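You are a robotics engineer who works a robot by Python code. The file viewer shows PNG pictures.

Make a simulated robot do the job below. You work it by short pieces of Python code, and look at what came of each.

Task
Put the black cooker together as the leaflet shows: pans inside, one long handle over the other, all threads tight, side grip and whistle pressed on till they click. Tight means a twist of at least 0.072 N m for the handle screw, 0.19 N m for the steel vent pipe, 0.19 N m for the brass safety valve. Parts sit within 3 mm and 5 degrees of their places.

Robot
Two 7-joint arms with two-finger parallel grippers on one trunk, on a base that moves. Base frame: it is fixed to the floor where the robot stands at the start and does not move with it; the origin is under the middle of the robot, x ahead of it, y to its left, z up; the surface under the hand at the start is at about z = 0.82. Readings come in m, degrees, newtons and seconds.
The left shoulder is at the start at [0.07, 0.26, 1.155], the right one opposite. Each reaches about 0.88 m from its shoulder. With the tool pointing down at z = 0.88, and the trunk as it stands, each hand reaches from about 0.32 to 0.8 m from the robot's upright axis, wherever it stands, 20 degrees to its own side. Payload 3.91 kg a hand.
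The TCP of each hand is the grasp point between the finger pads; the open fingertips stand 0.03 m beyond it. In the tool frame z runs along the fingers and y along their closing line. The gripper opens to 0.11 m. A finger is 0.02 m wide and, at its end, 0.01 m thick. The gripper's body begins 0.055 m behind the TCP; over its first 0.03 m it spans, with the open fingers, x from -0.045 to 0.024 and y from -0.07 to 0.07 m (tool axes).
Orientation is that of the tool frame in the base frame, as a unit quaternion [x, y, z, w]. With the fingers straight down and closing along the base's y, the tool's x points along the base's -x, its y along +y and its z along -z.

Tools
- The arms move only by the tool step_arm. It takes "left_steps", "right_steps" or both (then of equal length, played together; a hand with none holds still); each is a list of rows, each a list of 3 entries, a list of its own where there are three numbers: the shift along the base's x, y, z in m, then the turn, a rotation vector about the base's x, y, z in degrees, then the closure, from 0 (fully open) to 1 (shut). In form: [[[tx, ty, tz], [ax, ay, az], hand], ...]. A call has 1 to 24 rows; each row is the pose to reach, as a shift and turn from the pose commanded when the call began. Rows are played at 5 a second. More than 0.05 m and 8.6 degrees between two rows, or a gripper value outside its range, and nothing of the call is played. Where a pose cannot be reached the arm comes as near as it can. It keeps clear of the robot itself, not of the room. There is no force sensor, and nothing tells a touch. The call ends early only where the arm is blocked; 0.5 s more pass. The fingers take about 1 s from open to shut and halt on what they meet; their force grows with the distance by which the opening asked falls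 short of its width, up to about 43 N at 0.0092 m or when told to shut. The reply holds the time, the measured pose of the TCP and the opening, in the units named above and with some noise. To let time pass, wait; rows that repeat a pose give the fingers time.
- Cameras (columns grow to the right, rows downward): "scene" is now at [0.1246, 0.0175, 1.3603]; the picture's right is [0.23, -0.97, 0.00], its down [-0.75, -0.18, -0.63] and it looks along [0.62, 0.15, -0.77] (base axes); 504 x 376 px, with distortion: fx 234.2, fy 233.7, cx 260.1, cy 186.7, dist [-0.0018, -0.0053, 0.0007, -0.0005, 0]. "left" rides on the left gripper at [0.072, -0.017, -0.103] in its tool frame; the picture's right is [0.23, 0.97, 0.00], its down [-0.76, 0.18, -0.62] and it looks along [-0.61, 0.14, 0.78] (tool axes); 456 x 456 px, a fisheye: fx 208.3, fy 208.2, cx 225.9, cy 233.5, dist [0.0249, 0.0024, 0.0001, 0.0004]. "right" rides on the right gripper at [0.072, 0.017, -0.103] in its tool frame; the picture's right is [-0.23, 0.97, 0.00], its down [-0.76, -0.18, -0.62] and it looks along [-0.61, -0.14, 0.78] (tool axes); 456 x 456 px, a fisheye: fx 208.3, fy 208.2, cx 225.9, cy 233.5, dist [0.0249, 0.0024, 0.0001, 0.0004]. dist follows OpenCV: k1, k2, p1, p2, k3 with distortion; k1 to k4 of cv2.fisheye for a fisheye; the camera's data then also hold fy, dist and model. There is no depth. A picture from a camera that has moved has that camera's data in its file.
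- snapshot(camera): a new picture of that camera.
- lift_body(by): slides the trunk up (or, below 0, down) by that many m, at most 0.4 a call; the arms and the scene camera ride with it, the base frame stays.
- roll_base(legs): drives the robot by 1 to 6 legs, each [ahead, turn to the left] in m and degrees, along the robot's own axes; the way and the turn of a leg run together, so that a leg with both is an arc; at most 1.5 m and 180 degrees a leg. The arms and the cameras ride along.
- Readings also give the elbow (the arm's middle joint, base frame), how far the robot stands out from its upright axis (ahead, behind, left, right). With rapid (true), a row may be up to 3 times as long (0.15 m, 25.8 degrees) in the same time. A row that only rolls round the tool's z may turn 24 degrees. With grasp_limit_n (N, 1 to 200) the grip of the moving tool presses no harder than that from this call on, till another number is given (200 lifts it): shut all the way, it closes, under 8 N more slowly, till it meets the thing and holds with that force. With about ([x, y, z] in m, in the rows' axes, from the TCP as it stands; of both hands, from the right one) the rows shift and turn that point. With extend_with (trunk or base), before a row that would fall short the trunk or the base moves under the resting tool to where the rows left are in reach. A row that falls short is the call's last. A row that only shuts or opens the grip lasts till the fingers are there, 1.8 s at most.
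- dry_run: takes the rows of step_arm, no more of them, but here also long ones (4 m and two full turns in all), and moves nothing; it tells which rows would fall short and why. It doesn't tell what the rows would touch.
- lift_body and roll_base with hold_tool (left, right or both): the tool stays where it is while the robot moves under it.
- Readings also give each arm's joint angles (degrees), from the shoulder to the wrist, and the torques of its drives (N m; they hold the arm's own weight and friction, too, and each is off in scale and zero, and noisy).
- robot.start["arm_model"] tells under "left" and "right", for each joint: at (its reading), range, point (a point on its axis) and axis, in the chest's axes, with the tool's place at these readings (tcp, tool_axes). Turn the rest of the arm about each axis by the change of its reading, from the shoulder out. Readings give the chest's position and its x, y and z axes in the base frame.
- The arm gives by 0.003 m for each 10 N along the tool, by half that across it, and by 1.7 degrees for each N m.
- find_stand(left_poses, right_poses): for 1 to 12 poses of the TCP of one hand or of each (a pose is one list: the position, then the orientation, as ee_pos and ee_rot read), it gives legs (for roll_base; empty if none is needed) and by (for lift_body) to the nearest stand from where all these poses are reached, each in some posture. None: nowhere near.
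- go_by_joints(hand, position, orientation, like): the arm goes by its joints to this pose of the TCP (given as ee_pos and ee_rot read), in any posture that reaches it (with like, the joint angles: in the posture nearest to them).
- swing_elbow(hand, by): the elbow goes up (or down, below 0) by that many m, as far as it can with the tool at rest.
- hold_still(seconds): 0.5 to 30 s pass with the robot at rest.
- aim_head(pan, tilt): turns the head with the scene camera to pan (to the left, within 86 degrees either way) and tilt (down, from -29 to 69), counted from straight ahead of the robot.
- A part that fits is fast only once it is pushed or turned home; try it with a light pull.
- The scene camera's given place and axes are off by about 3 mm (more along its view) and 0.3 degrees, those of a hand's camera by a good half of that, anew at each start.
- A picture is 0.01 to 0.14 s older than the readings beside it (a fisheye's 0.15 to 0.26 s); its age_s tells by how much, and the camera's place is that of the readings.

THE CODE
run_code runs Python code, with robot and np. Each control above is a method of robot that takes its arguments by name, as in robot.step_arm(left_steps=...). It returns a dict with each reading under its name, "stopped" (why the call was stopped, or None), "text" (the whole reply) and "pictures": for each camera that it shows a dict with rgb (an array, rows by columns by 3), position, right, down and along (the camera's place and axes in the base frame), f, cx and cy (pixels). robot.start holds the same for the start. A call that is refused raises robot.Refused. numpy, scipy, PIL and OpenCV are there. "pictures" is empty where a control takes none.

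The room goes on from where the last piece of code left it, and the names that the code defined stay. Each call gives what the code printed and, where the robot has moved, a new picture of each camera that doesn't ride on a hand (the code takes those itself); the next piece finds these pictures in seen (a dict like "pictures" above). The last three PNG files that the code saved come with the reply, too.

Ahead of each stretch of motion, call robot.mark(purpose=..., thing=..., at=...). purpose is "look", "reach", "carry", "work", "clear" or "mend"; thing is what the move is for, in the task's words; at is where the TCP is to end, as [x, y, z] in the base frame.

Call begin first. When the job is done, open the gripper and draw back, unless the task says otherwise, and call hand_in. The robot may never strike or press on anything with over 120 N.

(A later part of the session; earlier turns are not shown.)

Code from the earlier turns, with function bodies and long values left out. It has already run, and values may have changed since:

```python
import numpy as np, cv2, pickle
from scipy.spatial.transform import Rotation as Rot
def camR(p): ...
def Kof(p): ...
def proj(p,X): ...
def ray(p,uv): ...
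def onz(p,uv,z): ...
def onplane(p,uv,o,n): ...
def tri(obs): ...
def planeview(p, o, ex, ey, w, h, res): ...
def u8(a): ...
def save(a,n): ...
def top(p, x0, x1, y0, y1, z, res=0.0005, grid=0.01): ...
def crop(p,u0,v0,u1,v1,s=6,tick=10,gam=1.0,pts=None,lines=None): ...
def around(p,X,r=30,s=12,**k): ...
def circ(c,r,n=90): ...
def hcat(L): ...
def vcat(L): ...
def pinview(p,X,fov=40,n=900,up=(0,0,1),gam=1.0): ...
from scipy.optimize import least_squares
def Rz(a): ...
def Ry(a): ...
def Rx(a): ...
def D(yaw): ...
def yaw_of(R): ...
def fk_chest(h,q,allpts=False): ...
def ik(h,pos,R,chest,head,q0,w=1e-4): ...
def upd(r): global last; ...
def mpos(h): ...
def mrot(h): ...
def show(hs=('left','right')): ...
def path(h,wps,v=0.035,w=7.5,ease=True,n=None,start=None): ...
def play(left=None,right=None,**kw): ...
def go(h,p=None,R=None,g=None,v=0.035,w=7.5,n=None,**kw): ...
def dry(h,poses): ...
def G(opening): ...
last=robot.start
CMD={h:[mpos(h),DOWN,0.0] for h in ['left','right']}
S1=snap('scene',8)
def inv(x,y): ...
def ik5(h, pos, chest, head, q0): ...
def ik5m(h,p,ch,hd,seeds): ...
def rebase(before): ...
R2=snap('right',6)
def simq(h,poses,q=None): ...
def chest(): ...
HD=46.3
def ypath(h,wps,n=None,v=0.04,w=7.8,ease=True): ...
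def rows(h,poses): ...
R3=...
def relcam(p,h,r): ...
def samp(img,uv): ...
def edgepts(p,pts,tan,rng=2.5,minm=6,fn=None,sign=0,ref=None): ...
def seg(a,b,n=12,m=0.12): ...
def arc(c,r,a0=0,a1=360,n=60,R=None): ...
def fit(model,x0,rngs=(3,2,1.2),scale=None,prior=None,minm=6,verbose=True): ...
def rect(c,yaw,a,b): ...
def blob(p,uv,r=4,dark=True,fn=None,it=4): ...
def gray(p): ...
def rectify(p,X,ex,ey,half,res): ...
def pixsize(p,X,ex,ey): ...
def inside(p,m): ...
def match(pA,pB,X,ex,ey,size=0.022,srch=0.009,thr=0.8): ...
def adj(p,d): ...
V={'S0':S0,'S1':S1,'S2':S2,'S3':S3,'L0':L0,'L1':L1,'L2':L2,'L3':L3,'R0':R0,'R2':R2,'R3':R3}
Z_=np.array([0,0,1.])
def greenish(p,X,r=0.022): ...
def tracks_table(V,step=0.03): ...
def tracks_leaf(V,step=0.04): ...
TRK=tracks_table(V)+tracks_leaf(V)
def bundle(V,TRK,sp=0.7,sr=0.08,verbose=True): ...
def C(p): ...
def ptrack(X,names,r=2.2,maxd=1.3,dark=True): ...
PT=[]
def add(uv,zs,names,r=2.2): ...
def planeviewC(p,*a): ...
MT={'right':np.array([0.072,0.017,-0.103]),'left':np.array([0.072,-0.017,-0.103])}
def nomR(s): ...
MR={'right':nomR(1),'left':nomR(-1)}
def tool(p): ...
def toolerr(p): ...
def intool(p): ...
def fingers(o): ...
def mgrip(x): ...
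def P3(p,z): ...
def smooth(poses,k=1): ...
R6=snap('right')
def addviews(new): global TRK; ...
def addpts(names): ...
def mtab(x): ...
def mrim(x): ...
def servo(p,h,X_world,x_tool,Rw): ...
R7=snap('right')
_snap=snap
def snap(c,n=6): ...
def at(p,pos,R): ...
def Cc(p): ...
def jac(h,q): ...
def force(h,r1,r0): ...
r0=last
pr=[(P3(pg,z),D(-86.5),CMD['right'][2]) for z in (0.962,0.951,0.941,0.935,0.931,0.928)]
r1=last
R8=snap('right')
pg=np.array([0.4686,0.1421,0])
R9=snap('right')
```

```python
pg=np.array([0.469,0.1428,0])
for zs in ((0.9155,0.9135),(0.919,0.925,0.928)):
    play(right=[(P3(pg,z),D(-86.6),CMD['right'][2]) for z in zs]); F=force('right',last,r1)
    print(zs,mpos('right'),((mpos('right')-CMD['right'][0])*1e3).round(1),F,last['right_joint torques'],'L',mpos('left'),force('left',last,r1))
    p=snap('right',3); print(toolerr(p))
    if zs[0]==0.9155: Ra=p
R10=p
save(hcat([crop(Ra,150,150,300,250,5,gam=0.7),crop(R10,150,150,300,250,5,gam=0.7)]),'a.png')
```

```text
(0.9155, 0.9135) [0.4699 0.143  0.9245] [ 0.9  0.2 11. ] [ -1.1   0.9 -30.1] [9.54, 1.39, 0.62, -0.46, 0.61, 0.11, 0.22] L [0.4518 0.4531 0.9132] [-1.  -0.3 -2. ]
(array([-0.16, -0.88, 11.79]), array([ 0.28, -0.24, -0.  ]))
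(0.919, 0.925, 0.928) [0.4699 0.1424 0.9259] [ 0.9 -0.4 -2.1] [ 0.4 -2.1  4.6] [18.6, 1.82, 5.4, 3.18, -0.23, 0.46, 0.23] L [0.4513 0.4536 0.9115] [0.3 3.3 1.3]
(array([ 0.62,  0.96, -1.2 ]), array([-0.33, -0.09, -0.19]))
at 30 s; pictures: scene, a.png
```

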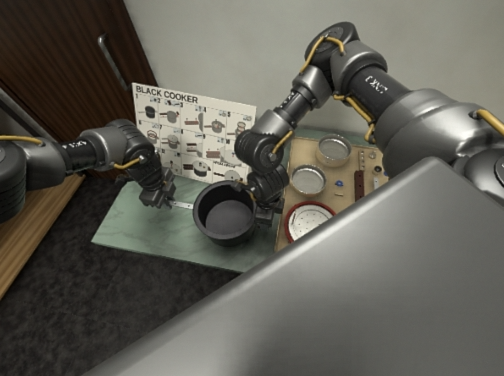

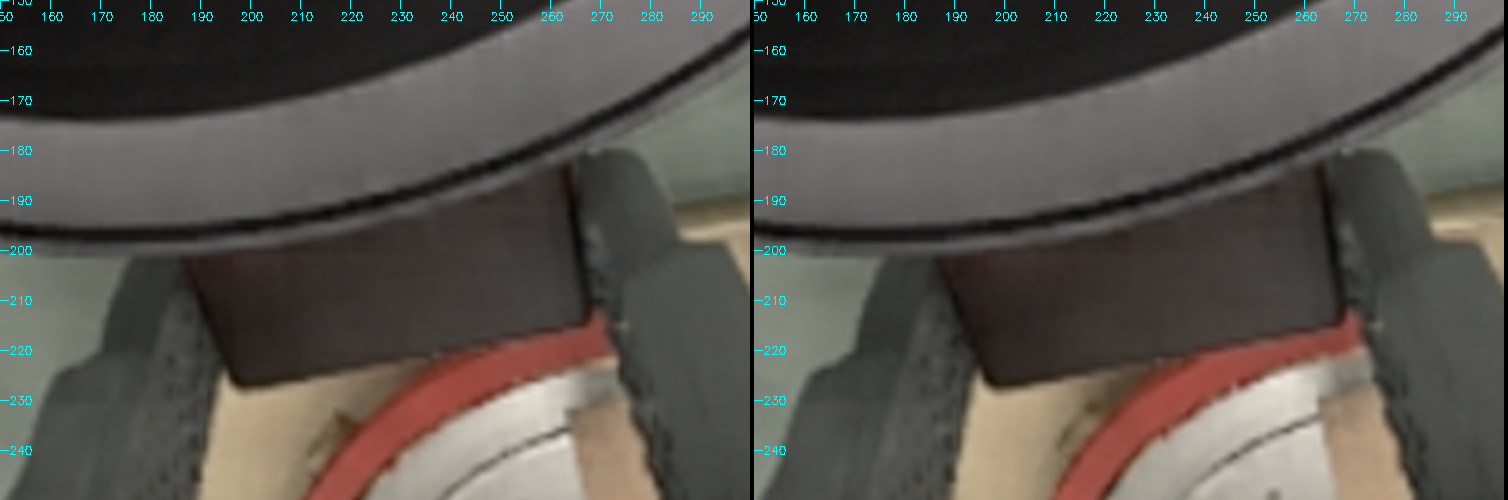

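```python
def rimfit_tool(p):
    q=intool(p); return fit(lambda x:[(q,)+arc([x[0],x[1],x[2]],0.082,130,230,60)],[0.121,0,-0.008],rngs=(5,3,2,1.5),verbose=False).round(4)
print([rimfit_tool(p) for p in (R8,R9,Ra,R10)])
RL=Ry(-63)*D(180); camL=np.array([0.275,0.44,0.985]); pL=camL-RL.apply(MT['left']); print(pL)
lp=CMD['left'][0].copy(); pg=np.array([0.4692,0.1426,0])
# release
pr0=[(P3(pg,0.9245),D(-86.6),G(0.05)),(P3(pg,0.9245),D(-86.6),G(0.062)),(P3(pg,0.9245),D(-86.6),G(0.07)),(P3(pg,0.926),D(-86.6),G(0.07))]
pl0=[(lp,CMD['left'][1],G(o)) for o in (0.006,0.018,0.03,0.034)]
pr=pr0+smooth(path('right',[(P3(pg+[0,-0.003,0],0.965),D(-87),G(0.07)),([0.54,0.07,0.995],D(-112),G(0.06)),([0.70,-0.15,0.975],D(-176.2),G(0.046))],n=20,start=pr0[-1]))
pl=pl0+smooth(path('left',[(P3(lp,0.955),CMD['left'][1],G(0.034)),([0.385,0.455,0.955],Ry(-25)*D(-130),G(0.02)),(pL,RL,G(0.01))],n=20,start=pl0[-1]))
def maxstep(ps): return max(np.linalg.norm(a[0]-b[0]) for a,b in zip(ps,ps[1:])).round(3),round(max((a[1]*b[1].inv()).magnitude()*57.3 for a,b in zip(ps,ps[1:])),1)
print(maxstep(pr),maxstep(pl))
print(robot.dry_run(left_steps=rows('left',pl),right_steps=rows('right',pr))['text'], simq('left',pl))
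```

```text
[array([ 0.1225,  0.0008, -0.0052]), array([ 0.1204,  0.0009, -0.0089]), array([ 0.1204,  0.0008, -0.0089]), array([ 0.1204,  0.0008, -0.0088])]
[0.33408636 0.423      0.87408651]
(np.float64(0.022), 5.2) (np.float64(0.02), 6.5)
every row is in reach (array([  61.8,   24.7, -147. ,   99.5,   54. ,  -30.5, -115.7]), np.float64(0.0), np.float64(0.0))
at 30 s; pictures: scene
```

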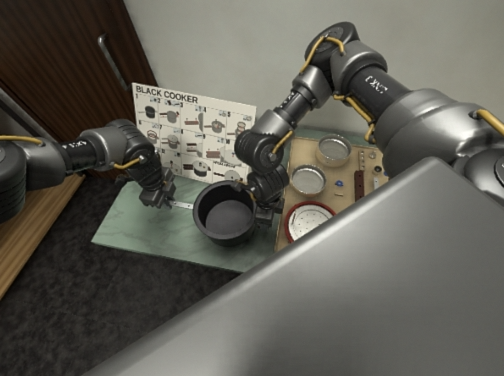

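```python
robot.mark(purpose='clear',thing='side grip',at=[0.469,0.14,0.965])
play(left=pl[:8],right=pr[:8]) if False else None
robot.mark(purpose='reach',thing='long handle',at=[0.705,-0.149,0.863])
play(left=pl,right=pr); YAW={'right':-176.2,'left':None}; show()
R11=snap('right',8);L11=snap('left',8);S11=snap('scene',4); print(toolerr(R11),toolerr(L11))
save(crop(R11,0,0,456,300,3,tick=20),'a.png'); save(crop(L11,0,0,456,300,3,tick=20),'b.png')
```

```text
left pos [0.3329 0.4225 0.8733] err(mm) [-1.2 -0.5 -0.8] rerr [ 0.26 -0.18  0.02] yaw 179.5 open 0.0108
   q [50.1, 33.6, -124.0, 100.5, 39.6, -24.5, -125.7] tq [15.28, 3.17, 5.16, 4.88, 1.52, 0.4, 0.15]
right pos [ 0.7001 -0.1527  0.9762] err(mm) [ 0.1 -2.7  1.2] rerr [ 0.11  0.12 -0.25] yaw -176.4 open 0.0461
   q [93.9, 90.9, -121.6, 111.2, -63.8, -9.6, -29.4] tq [6.87, -0.01, 6.19, 0.67, 0.28, 0.07, 0.2]
   t 35.6 stopped None chest [0.0849, 0.0354, 1.3623] base [0.0865, 0.034, 46.4]
(array([ 1.29, -1.94,  1.18]), array([ 0.19,  0.11, -0.26])) (array([-0.42, -0.2 ,  2.33]), array([ 0.18, -0.28,  0.14]))
at 36 s; pictures: scene, a.png, b.png
```

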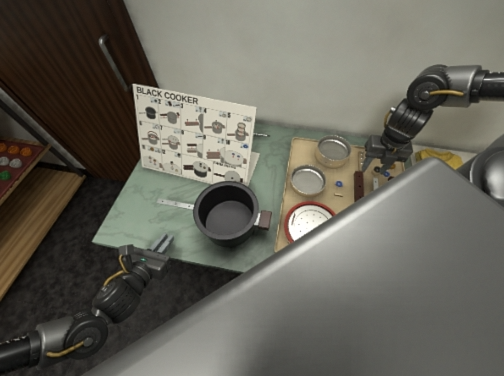

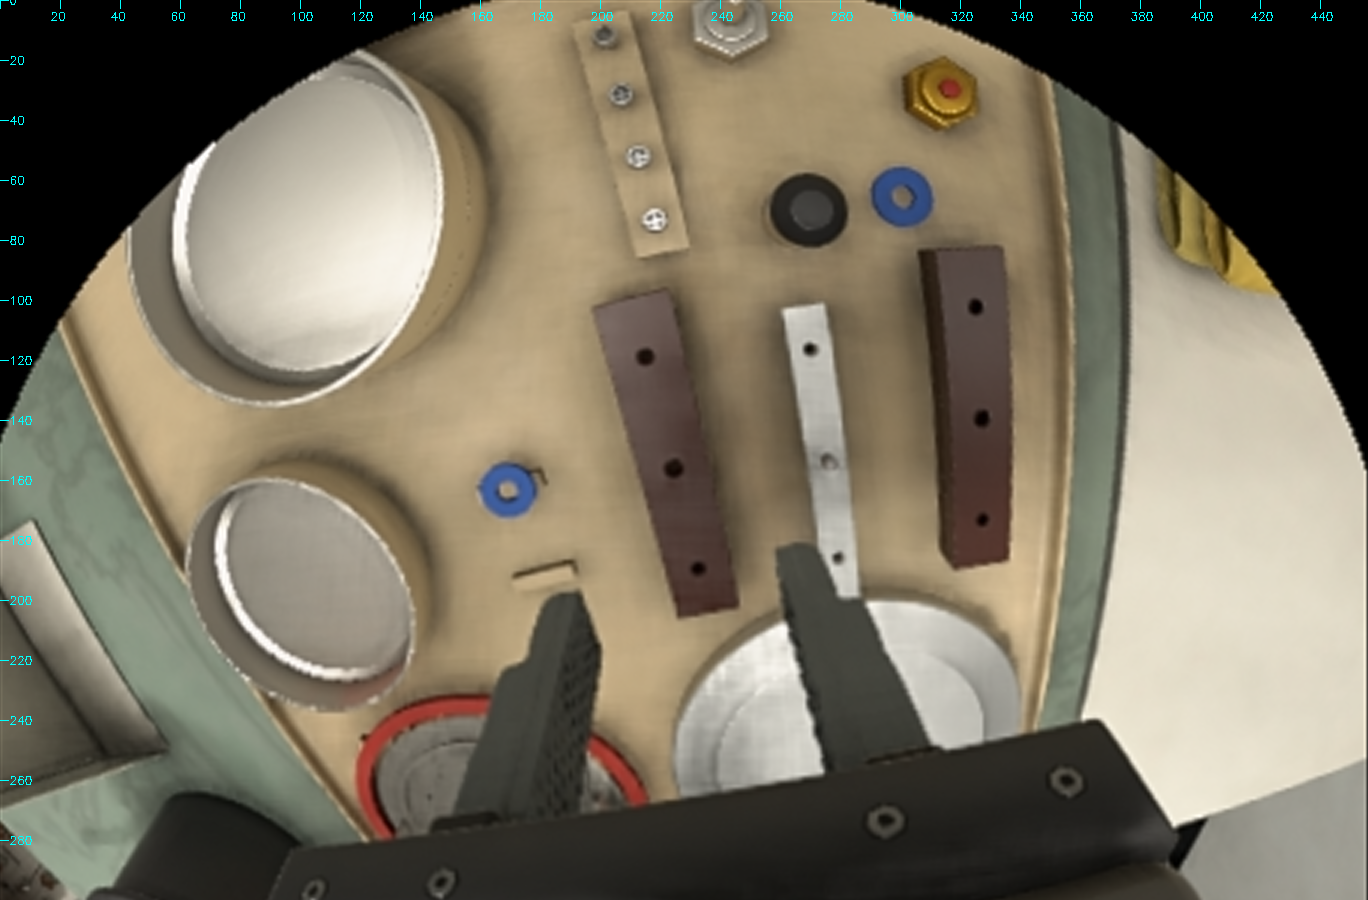

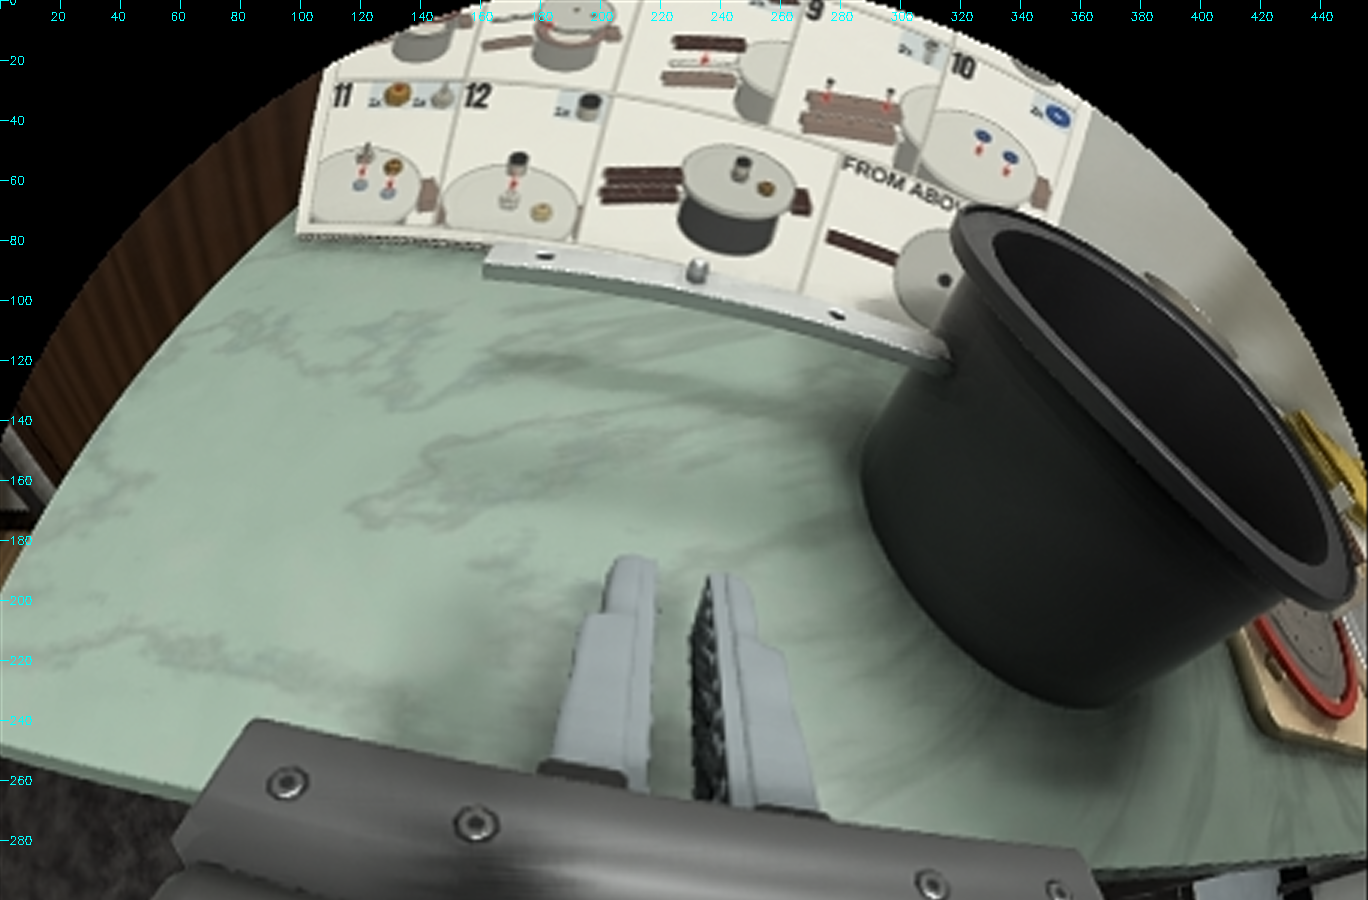

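```python
addviews({'R11':R11,'L11':L11,'S11':S11})
# pot may have shifted a little: the tang's holes stay tied to the early views only
def setobs(i,k,uv,r): PT[i][2][k]=blob(V[k],uv,r)
for i,uv in enumerate([(215,118.7),(224.5,156),(232.6,189.4),(325,102.2),(327.2,139.4),(327.4,173.2),(270,116.3),(279.3,185.7)]): setobs(i,'R11',uv,5 if i<6 else 4.2)
PT[1][2].pop('L0',None)
red=lambda im:-(im[...,0]-im[...,1]*1.0)
blue=lambda im:-(im[...,2]-im[...,0])
MO,Wv,PX=bundle(V,TRK+PT,sp=0.7,sr=0.1)
n=sum(len(t[2])>1 for t in PT)
for t_,P_ in list(zip([t for t in PT if len(t[2])>1],PX[-n:]))[:8]: print(list(t_[2]),P_.round(4),[round(float(np.linalg.norm(proj(Wv[k],P_)-t_[2][k])),2) for k in t_[2]])
save(crop(R11,180,0,340,100,9),'a.png'); save(crop(L11,150,65,330,135,8),'b.png')
```

```text
median px 0.05308457319480908 ztable 0.8218033954428191 0.6045229452376942
scene [ 0.78  0.47  0.21 -0.42  0.04 -0.11] +- [0.79 0.9  0.88 0.07 0.07 0.06]
left [ 0.84  0.79 -0.36  0.15  0.09 -0.  ] +- [0.39 0.44 0.62 0.06 0.06 0.06]
right [-1.3   0.91 -3.56 -0.05  0.1   0.25] +- [0.48 0.66 0.7  0.08 0.07 0.07]
S0 78 [-0.01 -0.24  0.25 -0.03 -0.01 -0.01]
S1 107 [-0.27 -0.15  0.12 -0.02  0.01 -0.01]
S2 81 [ 0.05  0.2   0.02  0.01  0.   -0.01]
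S3 68 [ 0.05  0.05 -0.14 -0.01  0.01  0.02]
L0 81 [ 0.11  0.34  0.11 -0.04  0.02 -0.07]
L1 51 [-0.11 -0.05 -0.17  0.06  0.02 -0.06]
L2 0 [0. 0. 0. 0. 0. 0.]
L3 61 [-0.18  0.02  0.69 -0.01 -0.06  0.02]
R0 39 [ 0.1   0.09 -0.25 -0.02 -0.02  0.02]
R2 74 [-0.07  0.21 -0.25 -0.05  0.09  0.  ]
R3 6 [ 0.06 -0.03  0.53 -0.03 -0.01  0.05]
R4 9 [-0.06 -0.31 -0.32  0.04  0.03 -0.03]
R5 9 [-0.04  0.27  0.01 -0.02 -0.03  0.02]
R6 10 [ 0.17  0.01 -0.05  0.06 -0.04  0.14]
L4 39 [ 0.11  0.28 -0.96  0.04  0.06  0.  ]
L5 33 [-0.24 -0.57  0.26  0.02 -0.02 -0.04]
R11 16 [-0.38 -0.09  0.13 -0.    0.01 -0.12]
L11 36 [ 0.45  0.12  0.06 -0.02  0.01  0.14]
S11 74 [ 0.22  0.17 -0.24  0.   -0.01 -0.01]
['S1', 'R0', 'R2', 'R11'] [ 0.748  -0.1466  0.8454] [0.15, 0.21, 0.11, 0.02]
['S1', 'R0', 'R2', 'R11'] [ 0.7033 -0.1493  0.8463] [0.27, 0.11, 0.49, 0.1]
['S1', 'R0', 'R2', 'R11'] [ 0.6582 -0.1521  0.8458] [0.04, 0.21, 0.19, 0.04]
['S1', 'L0', 'R0', 'R2', 'R11'] [ 0.7557 -0.2719  0.8457] [0.13, 0.11, 0.22, 0.66, 0.04]
['S1', 'L0', 'R0', 'R2', 'R11'] [ 0.7109 -0.2743  0.8459] [0.08, 0.06, 0.11, 0.1, 0.05]
['S1', 'L0', 'R0', 'R2', 'R11'] [ 0.6658 -0.2771  0.8456] [0.21, 0.17, 0.4, 0.19, 0.02]
['S1', 'L0', 'R0', 'R2', 'R11'] [ 0.7418 -0.2072  0.8404] [0.03, 0.07, 0.87, 0.6, 0.02]
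['S1', 'L0', 'R0', 'R2', 'R11'] [ 0.6518 -0.2126  0.8403] [0.22, 0.17, 0.3, 0.71, 0.1]
at 36 s; pictures: a.png, b.png
```

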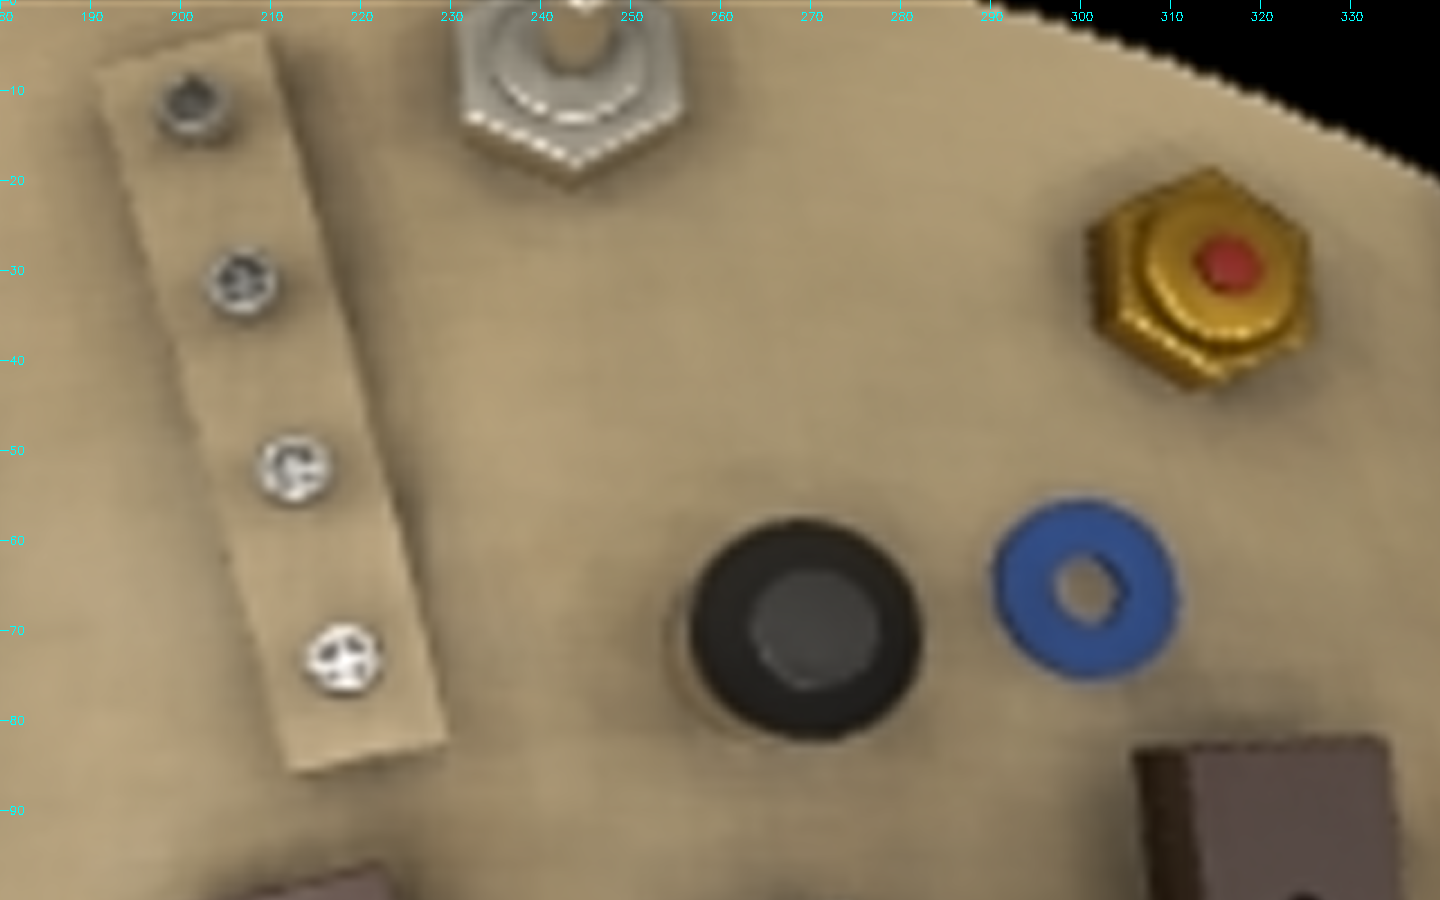

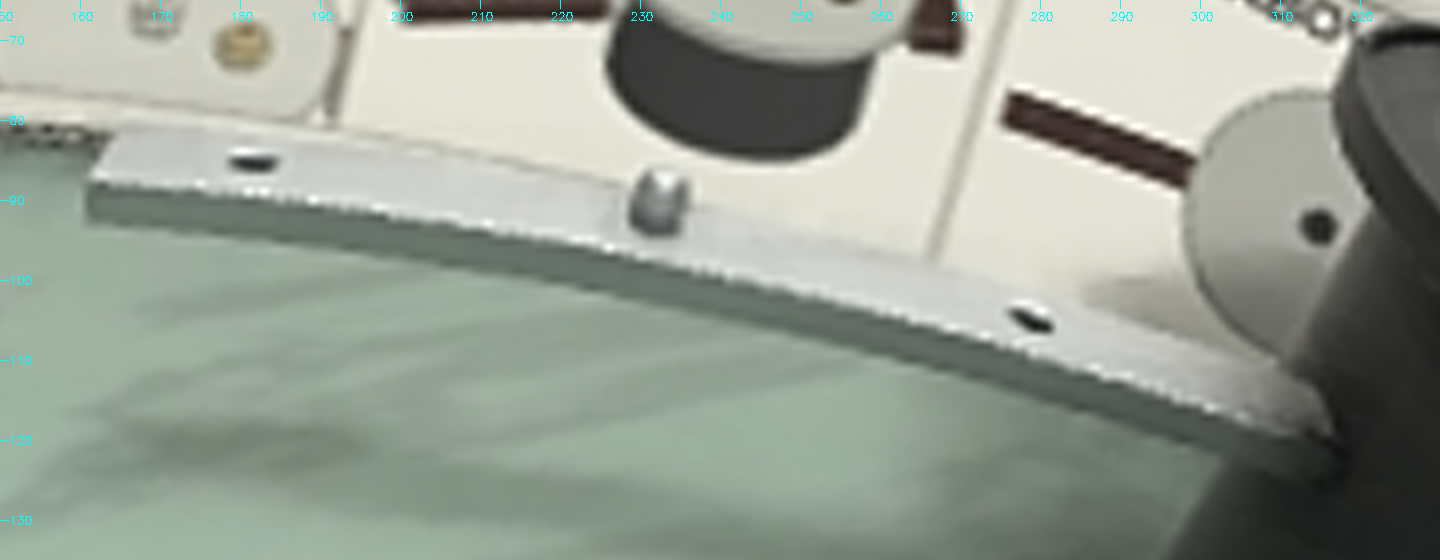

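```python
hp=np.array([0.7032-0.0006,-0.1493+0.0014,0])
pr=path('right',[(P3(hp,0.90),D(-176.4),G(0.044)),(P3(hp,0.862),D(-176.4),G(0.04))],v=0.022)
pr+=[(P3(hp,0.862),D(-176.4),G(o)) for o in (0.03,0.015,0.012,0.012)]
play(right=pr); YAW['right']=-176.4; show(['right'])
R12=snap('right',8); print(toolerr(R12))
save(crop(R12,130,0,380,290,4.5,gam=0.7),'a.png')
save(hcat([around(C(p),[0.885,0.27,0.828],30,7) for p in (R3,R2,S1)]),'b.png')
```

```text
right pos [ 0.702  -0.1498  0.8624] err(mm) [-0.6 -1.9  0.4] rerr [-0.12  0.11 -0.05] yaw -176.4 open 0.0275
   q [74.1, 78.4, -127.2, 98.2, -38.0, -9.7, -31.2] tq [9.24, 6.22, 4.16, 0.05, 0.21, 0.02, 0.23]
   t 38.9 stopped None chest [0.0855, 0.0346, 1.36] base [0.0865, 0.034, 46.4]
(array([ 0.02, -0.75,  1.4 ]), array([-0.13,  0.1 , -0.1 ]))
at 39 s; pictures: scene, a.png, b.png
```

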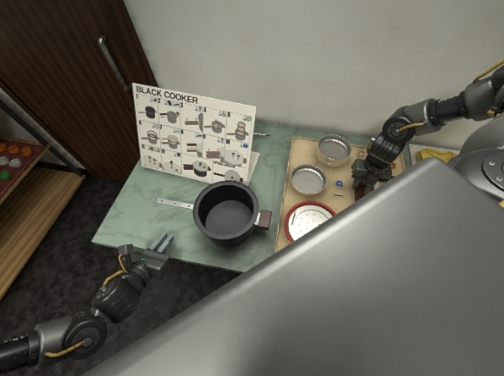

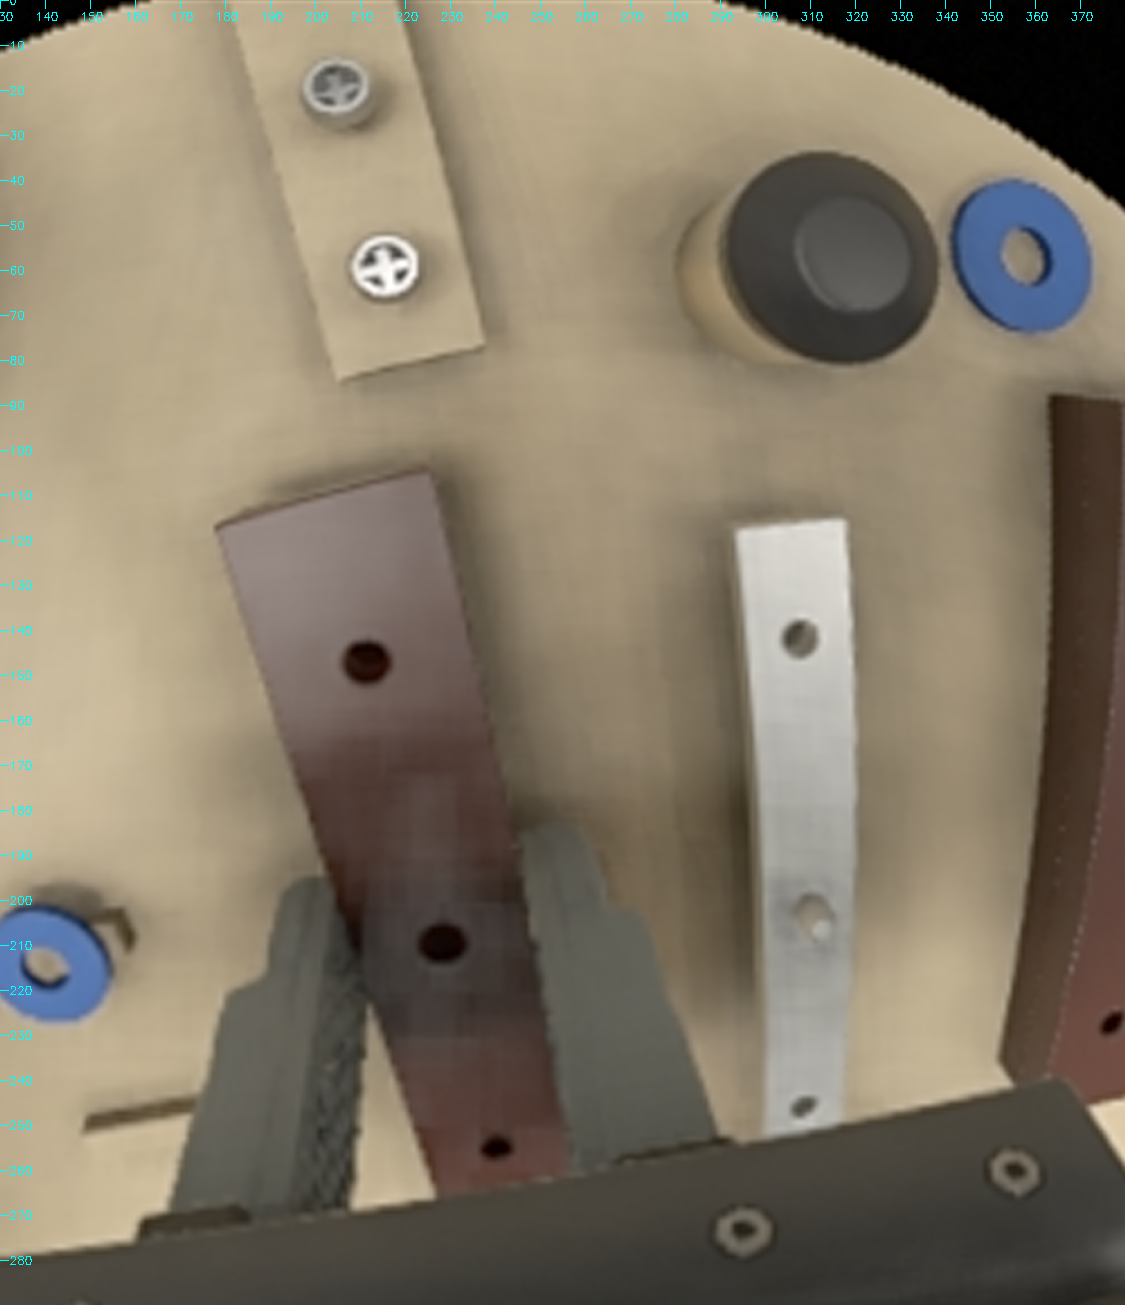

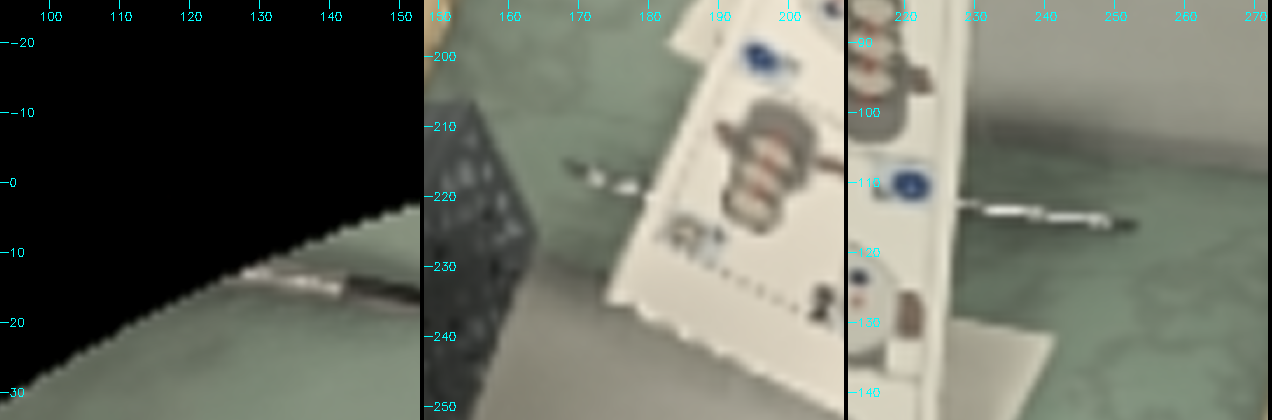

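```python
def handle_in_tool(p,uvs=((211.3,147),(228.1,209.5),(240.1,254.9)),rs=(8,8,5.5)):
    q=intool(p); b=[blob(p,uv,r) for uv,r in zip(uvs,rs)]
    def f(x):
        d=np.array([np.cos(x[3]),np.sin(x[3]),x[4]]); P=np.array([x[:3]+s*0.045*d for s in (1,0,-1)])
        return np.r_[(proj(q,P)-b).ravel()/0.1,x[4]/0.005]
    s=least_squares(f,[0,0,0.017,0,0]); return s.x,s.fun.round(2),b
hx,res,b=handle_in_tool(R12); print(hx[:3]*1e3,np.degrees(hx[3:]),res,b)
pL11=Wv['L11']
hf=onz(pL11,blob(L11,(181.5,85.2),4),0.8975);hn=onz(pL11,blob(L11,(278.8,105),4),0.8975); print(hf,hn,np.linalg.norm(hf-hn))
pr,yr=ypath('right',[(P3(hp,0.93),-176.4,None),([0.60,0.02,1.01],-146,None),([0.47,0.25,1.015],-108,None),([0.4525,0.40,0.985],-88,None),([0.4525,0.434,0.955],-86.8,None)],v=0.04)
pr=smooth(pr); print(len(pr),maxstep(pr),dry('right',pr))
```

```text
[-0.88451469  0.75024547 15.79296155] [ 0.1002203  -0.08647188] [ 0.07  0.1  -0.16 -0.26  0.1   0.19 -0.3 ] [array([211.29982492, 147.09506719]), array([228.26286679, 209.52787703]), array([240.25338288, 254.95604414])]
[0.45014222 0.4775202  0.8975    ] [0.45480318 0.38835509 0.8975    ] 0.08928684789027519
21 (np.float64(0.038), 5.5) every row is in reach
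at 39 s; pictures: scene
```

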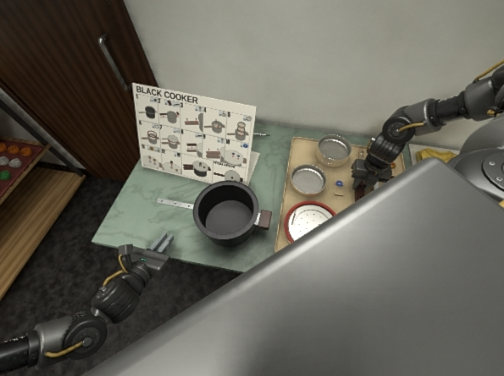

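```python
MO['right']=MO['right']+np.r_[MR['right'].T@np.array([0,-0.7,0]),0,0,0]; print(MO)
pr,yr=ypath('right',[(P3(hp,0.93),-176.4,None),([0.60,0.02,1.01],-146,None),([0.475,0.24,1.01],-108,None),([0.455,0.385,0.98],-87,None)],v=0.04)
pr=smooth(pr)
robot.mark(purpose='carry',thing='long handle',at=[0.4525,0.433,0.922])
play(right=pr); YAW['right']=yr; show()
R13=snap('right',8);L13=snap('left',6); print(toolerr(R13),toolerr(L13))
save(crop(R13,110,0,360,290,4,gam=0.8),'a.png'); save(crop(L13,100,0,400,160,4),'b.png')
```

```text
{'scene': array([ 0.78492405,  0.47193613,  0.20807975, -0.41711887,  0.03782132,
       -0.1141466 ]), 'left': array([ 0.83665256,  0.7925409 , -0.3586072 ,  0.15081114,  0.09311089,
       -0.00216763]), 'right': array([-1.9860647 ,  1.03389344, -3.46095941, -0.04873773,  0.09675139,
        0.25098728])}
left pos [0.3327 0.423  0.8732] err(mm) [-1.4  0.  -0.9] rerr [ 0.1  -0.18  0.06] yaw 179.9 open 0.0108
   q [50.0, 33.5, -124.0, 100.3, 39.6, -24.4, -125.6] tq [15.41, 3.66, 5.15, 4.83, 1.48, 0.63, 0.1]
right pos [0.4546 0.3852 0.9796] err(mm) [-0.4  0.2 -0.4] rerr [-0.24 -0.09 -0.25] yaw -87.2 open 0.0275
   q [89.4, -0.4, -115.6, 82.8, -64.6, 2.5, -52.7] tq [22.57, 1.52, 6.65, -1.08, 0.18, 0.13, 0.25]
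   t 43.2 stopped None chest [0.0838, 0.0368, 1.3643] base [0.0865, 0.034, 46.4]
(array([-0.92,  0.28,  0.39]), array([-0.23, -0.03, -0.37])) (array([-1.71, -1.79,  2.37]), array([ 0.1 , -0.29,  0.11]))
at 43 s; pictures: scene, a.png, b.png
```

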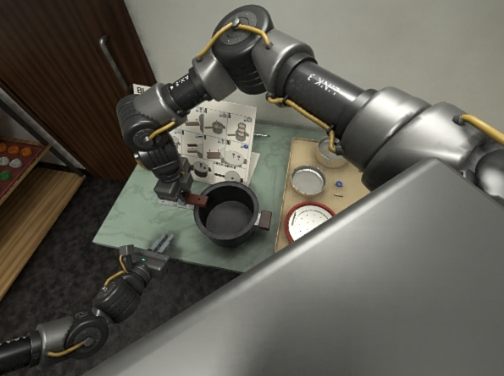

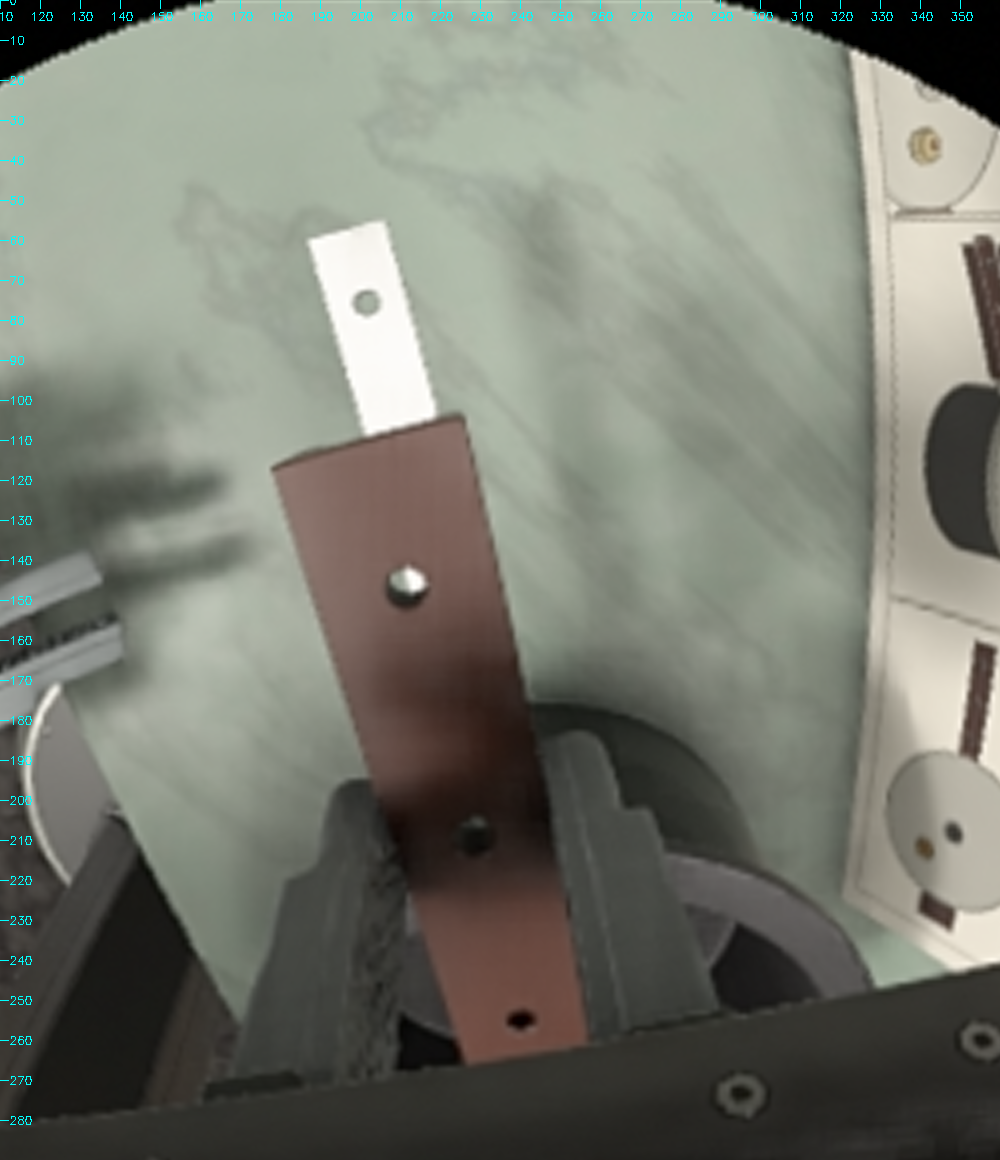

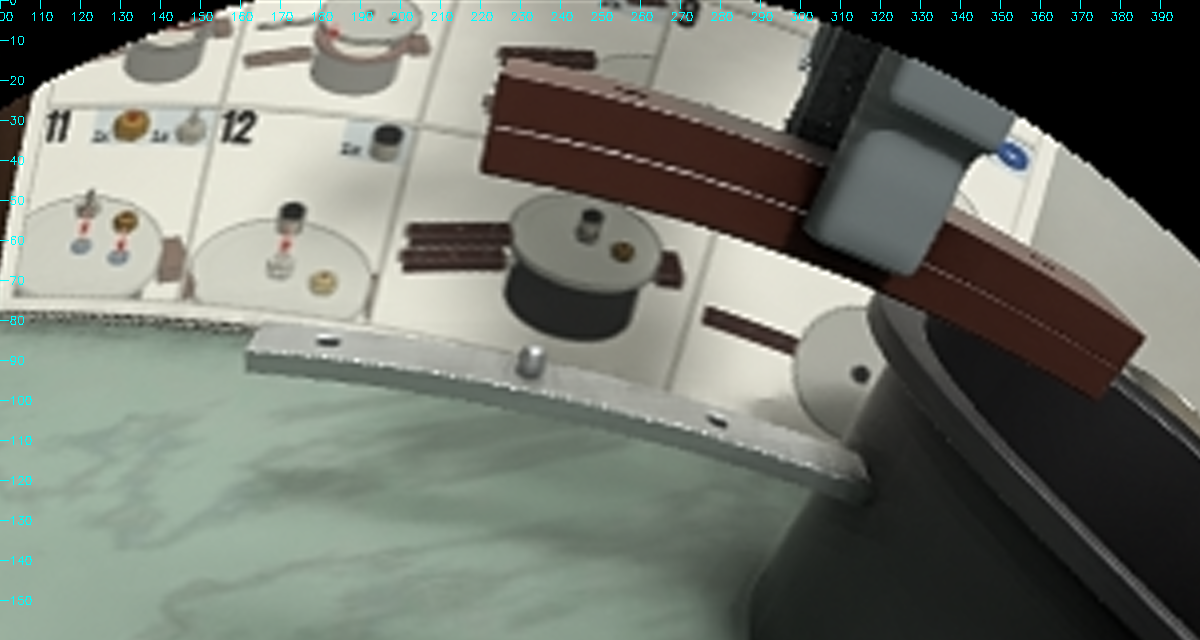

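```python
def fused(p,w=(0.35,0.35,0.3)):
    t,R=tool(p); pos=w[0]*t+w[1]*p['read'][0]+w[2]*p['cmd'][0]
    Rm=Rot.concatenate([R,p['read'][1],p['cmd'][1]]).mean(weights=[0.45,0.35,0.2]); return at(p,pos,Rm)
def Cf(p): return C(fused(p))
p=Cf(R13); uv=blob(R13,(201.7,75.5),5.5); hf=onz(p,uv,0.8975); print(uv,hf)
def mtang(x):
    r=rect([x[0],0.47,0.8975],x[1],0.04,x[2]); return [(p,)+seg(r[0],r[1]),(p,)+seg(r[2],r[3])]
print(fit(mtang,[hf[0],93.2,0.016]))
hx,res,b=handle_in_tool(R13,((211.3,146.5),(228.1,209.5),(240.1,254.9))); print(hx[:3]*1e3,np.degrees(hx[3:]),res)
hx,res,b=handle_in_tool(R12); print(hx[:3]*1e3,np.degrees(hx[3:]),res)
pc,Rc=servo(fused(R13),'right',hf,hx[:3]+[0.045,0,0],D(-86.9)); print(pc,yaw_of(Rc))
pr=smooth(path('right',[(P3(pc,0.977),D(-86.7),None),(P3(pc,0.945),D(-86.7),None)],v=0.018))
play(right=pr); YAW['right']=-86.7; show(['right'])
R14=snap('right',6);L14=snap('left',6); print(toolerr(R14))
save(crop(R14,110,60,360,290,4,gam=0.8),'a.png'); save(crop(L14,130,20,350,140,6.5),'b.png')
```

```text
[201.48674262  75.60417438] [0.45022443 0.47713318 0.8975    ]
12/12:0.00~0.08 12/12:-0.00~0.10
[4.50655240e-01 9.29384038e+01 1.58596159e-02]
[-2.06833171 -0.02784982 16.17582458] [-0.19525291 -1.06077564] [ 3.49  0.44 -8.21 -1.52  4.93  1.37 -3.7 ]
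[-0.88451469  0.05024547 15.79296155] [ 0.1002203  -0.08647189] [ 0.07  0.1  -0.16 -0.26  0.1   0.19 -0.3 ]
[0.45302245 0.43291219 0.91329698] -86.64907303750653
right pos [0.4536 0.432  0.9455] err(mm) [ 0.6 -0.9  0.5] rerr [ 0.08  0.08 -0.06] yaw -86.8 open 0.0275
   q [85.0, -8.4, -119.3, 64.2, -61.8, 7.5, -61.2] tq [23.68, 0.4, 5.89, -1.51, 0.29, 0.08, 0.27]
   t 44.8 stopped None chest [0.0843, 0.0363, 1.3643] base [0.0865, 0.034, 46.4]
(array([ 0.19, -0.2 ,  0.55]), array([-0.02,  0.11, -0.05]))
at 45 s; pictures: scene, a.png, b.png
```

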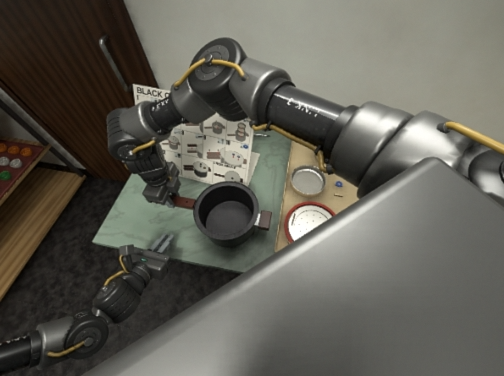

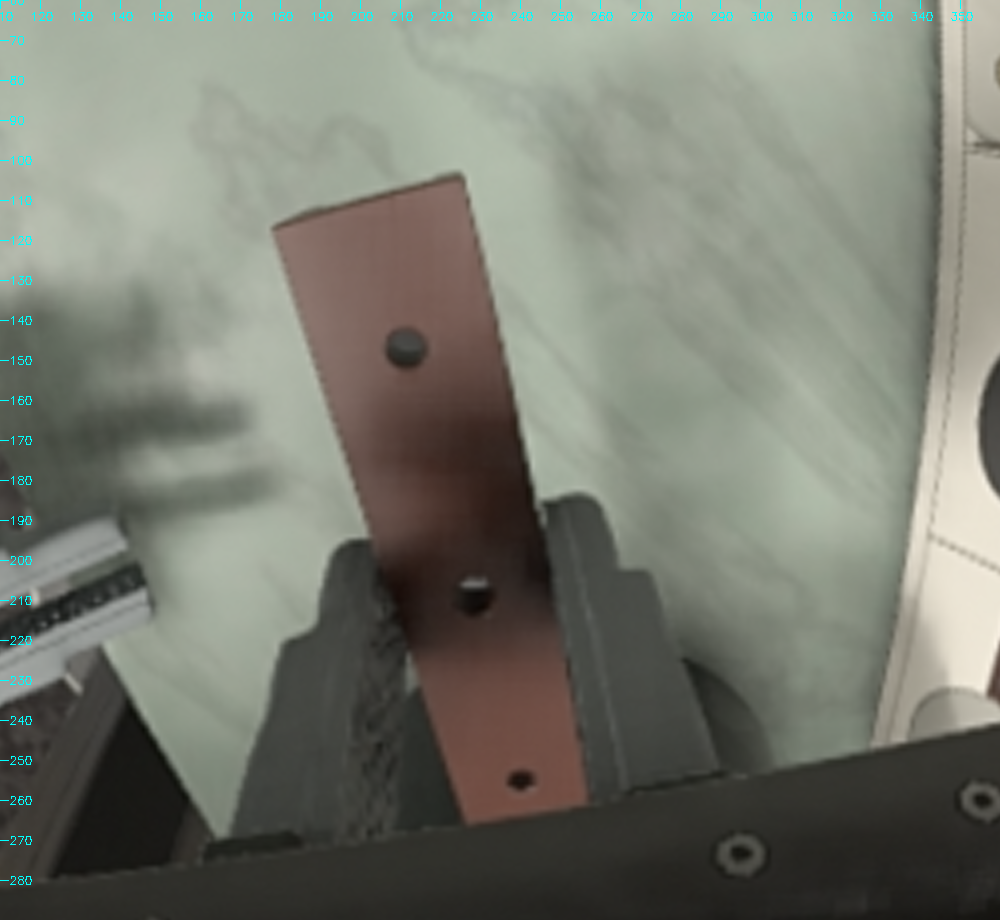

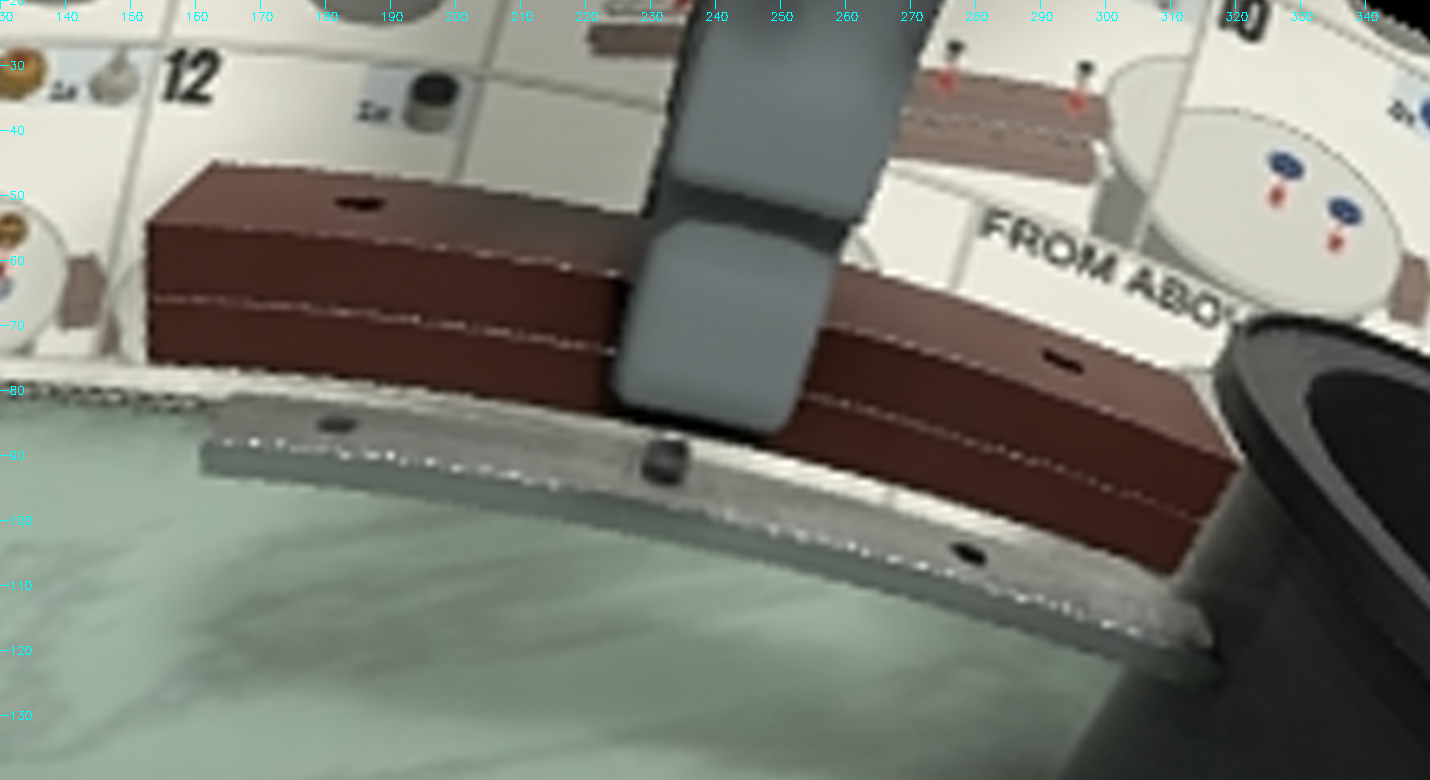

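```python
LP=Wv['L11']
def LV(p): q=dict(LP); q['rgb']=p['rgb']; q.pop('gray',None); return q
pl_=LV(L14)
ta=blob(L14,(181.7,85.3),4.5); tb=blob(L14,(278.8,105),4.5); ha=blob(L14,(185.2,51.3),5.5); hb=blob(L14,(293.3,75.3),5.5); print(ta,tb,ha,hb)
def pair(p,a,b,L=0.09):
    # horizontal segment of length L seen at a and b
    z=least_squares(lambda z:np.linalg.norm(onz(p,a,z[0])-onz(p,b,z[0]))-L,[0.9]).x[0]
    return onz(p,a,z),onz(p,b,z)
print(pair(pl_,ta,tb),pair(pl_,ha,hb))
A,B=onz(pl_,ta,0.8975),onz(pl_,tb,0.8975); n=np.cross(A-B,Z_); n/=np.linalg.norm(n)
print((onplane(pl_,ha,A,n)-A)*1e3,(onplane(pl_,hb,A,n)-B)*1e3)
```

```text
[181.72225509  84.41051234] [279.03260306 104.9473328 ] [185.40841427  49.7169229 ] [293.95105002  73.97723731]
(array([0.45236241, 0.47812499, 0.89750296]), array([0.45549306, 0.38817946, 0.89750296])) (array([0.4503605 , 0.47732492, 0.93166507]), array([0.45574299, 0.38748601, 0.93166507]))
[ 1.22598216e-02 -3.52232633e-01  3.35311882e+01] [ 2.19440574e-02 -6.30467014e-01  3.42326711e+01]
at 45 s; pictures: none, as the robot has not moved
```

```python
r0=last; pc=pc+[0,0.0004,0]
for zs in ((0.940,0.934,0.930,0.9265),(0.924,0.9225)):
    play(right=[(P3(pc,z),D(-86.8),CMD['right'][2]) for z in zs]); F=force('right',last,r0)
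    print(zs,mpos('right'),((mpos('right')-CMD['right'][0])*1e3).round(1),F,last['right_joint torques'])
    if F[2]<-4: break
R15=snap('right',6);L15=snap('left',6); print(toolerr(R15))
save(crop(R15,160,90,300,270,5,gam=0.8),'a.png'); save(crop(L15,130,40,350,140,6.5),'b.png')
```

```text
(0.94, 0.934, 0.93, 0.9265) [0.4543 0.4324 0.9261] [ 1.3 -0.9 -0.4] [-0.4 -0.  -0.3] [23.6, -0.41, 5.31, -1.38, 0.29, 0.1, 0.25]
(0.924, 0.9225) [0.4532 0.4324 0.9235] [ 0.2 -0.9  1. ] [-0.   0.  -3.7] [22.1, -0.41, 4.51, -1.87, 0.14, 0.07, 0.23]
(array([-0.48, -0.44,  1.2 ]), array([-0.05,  0.16, -0.01]))
at 47 s; pictures: scene, a.png, b.png
```

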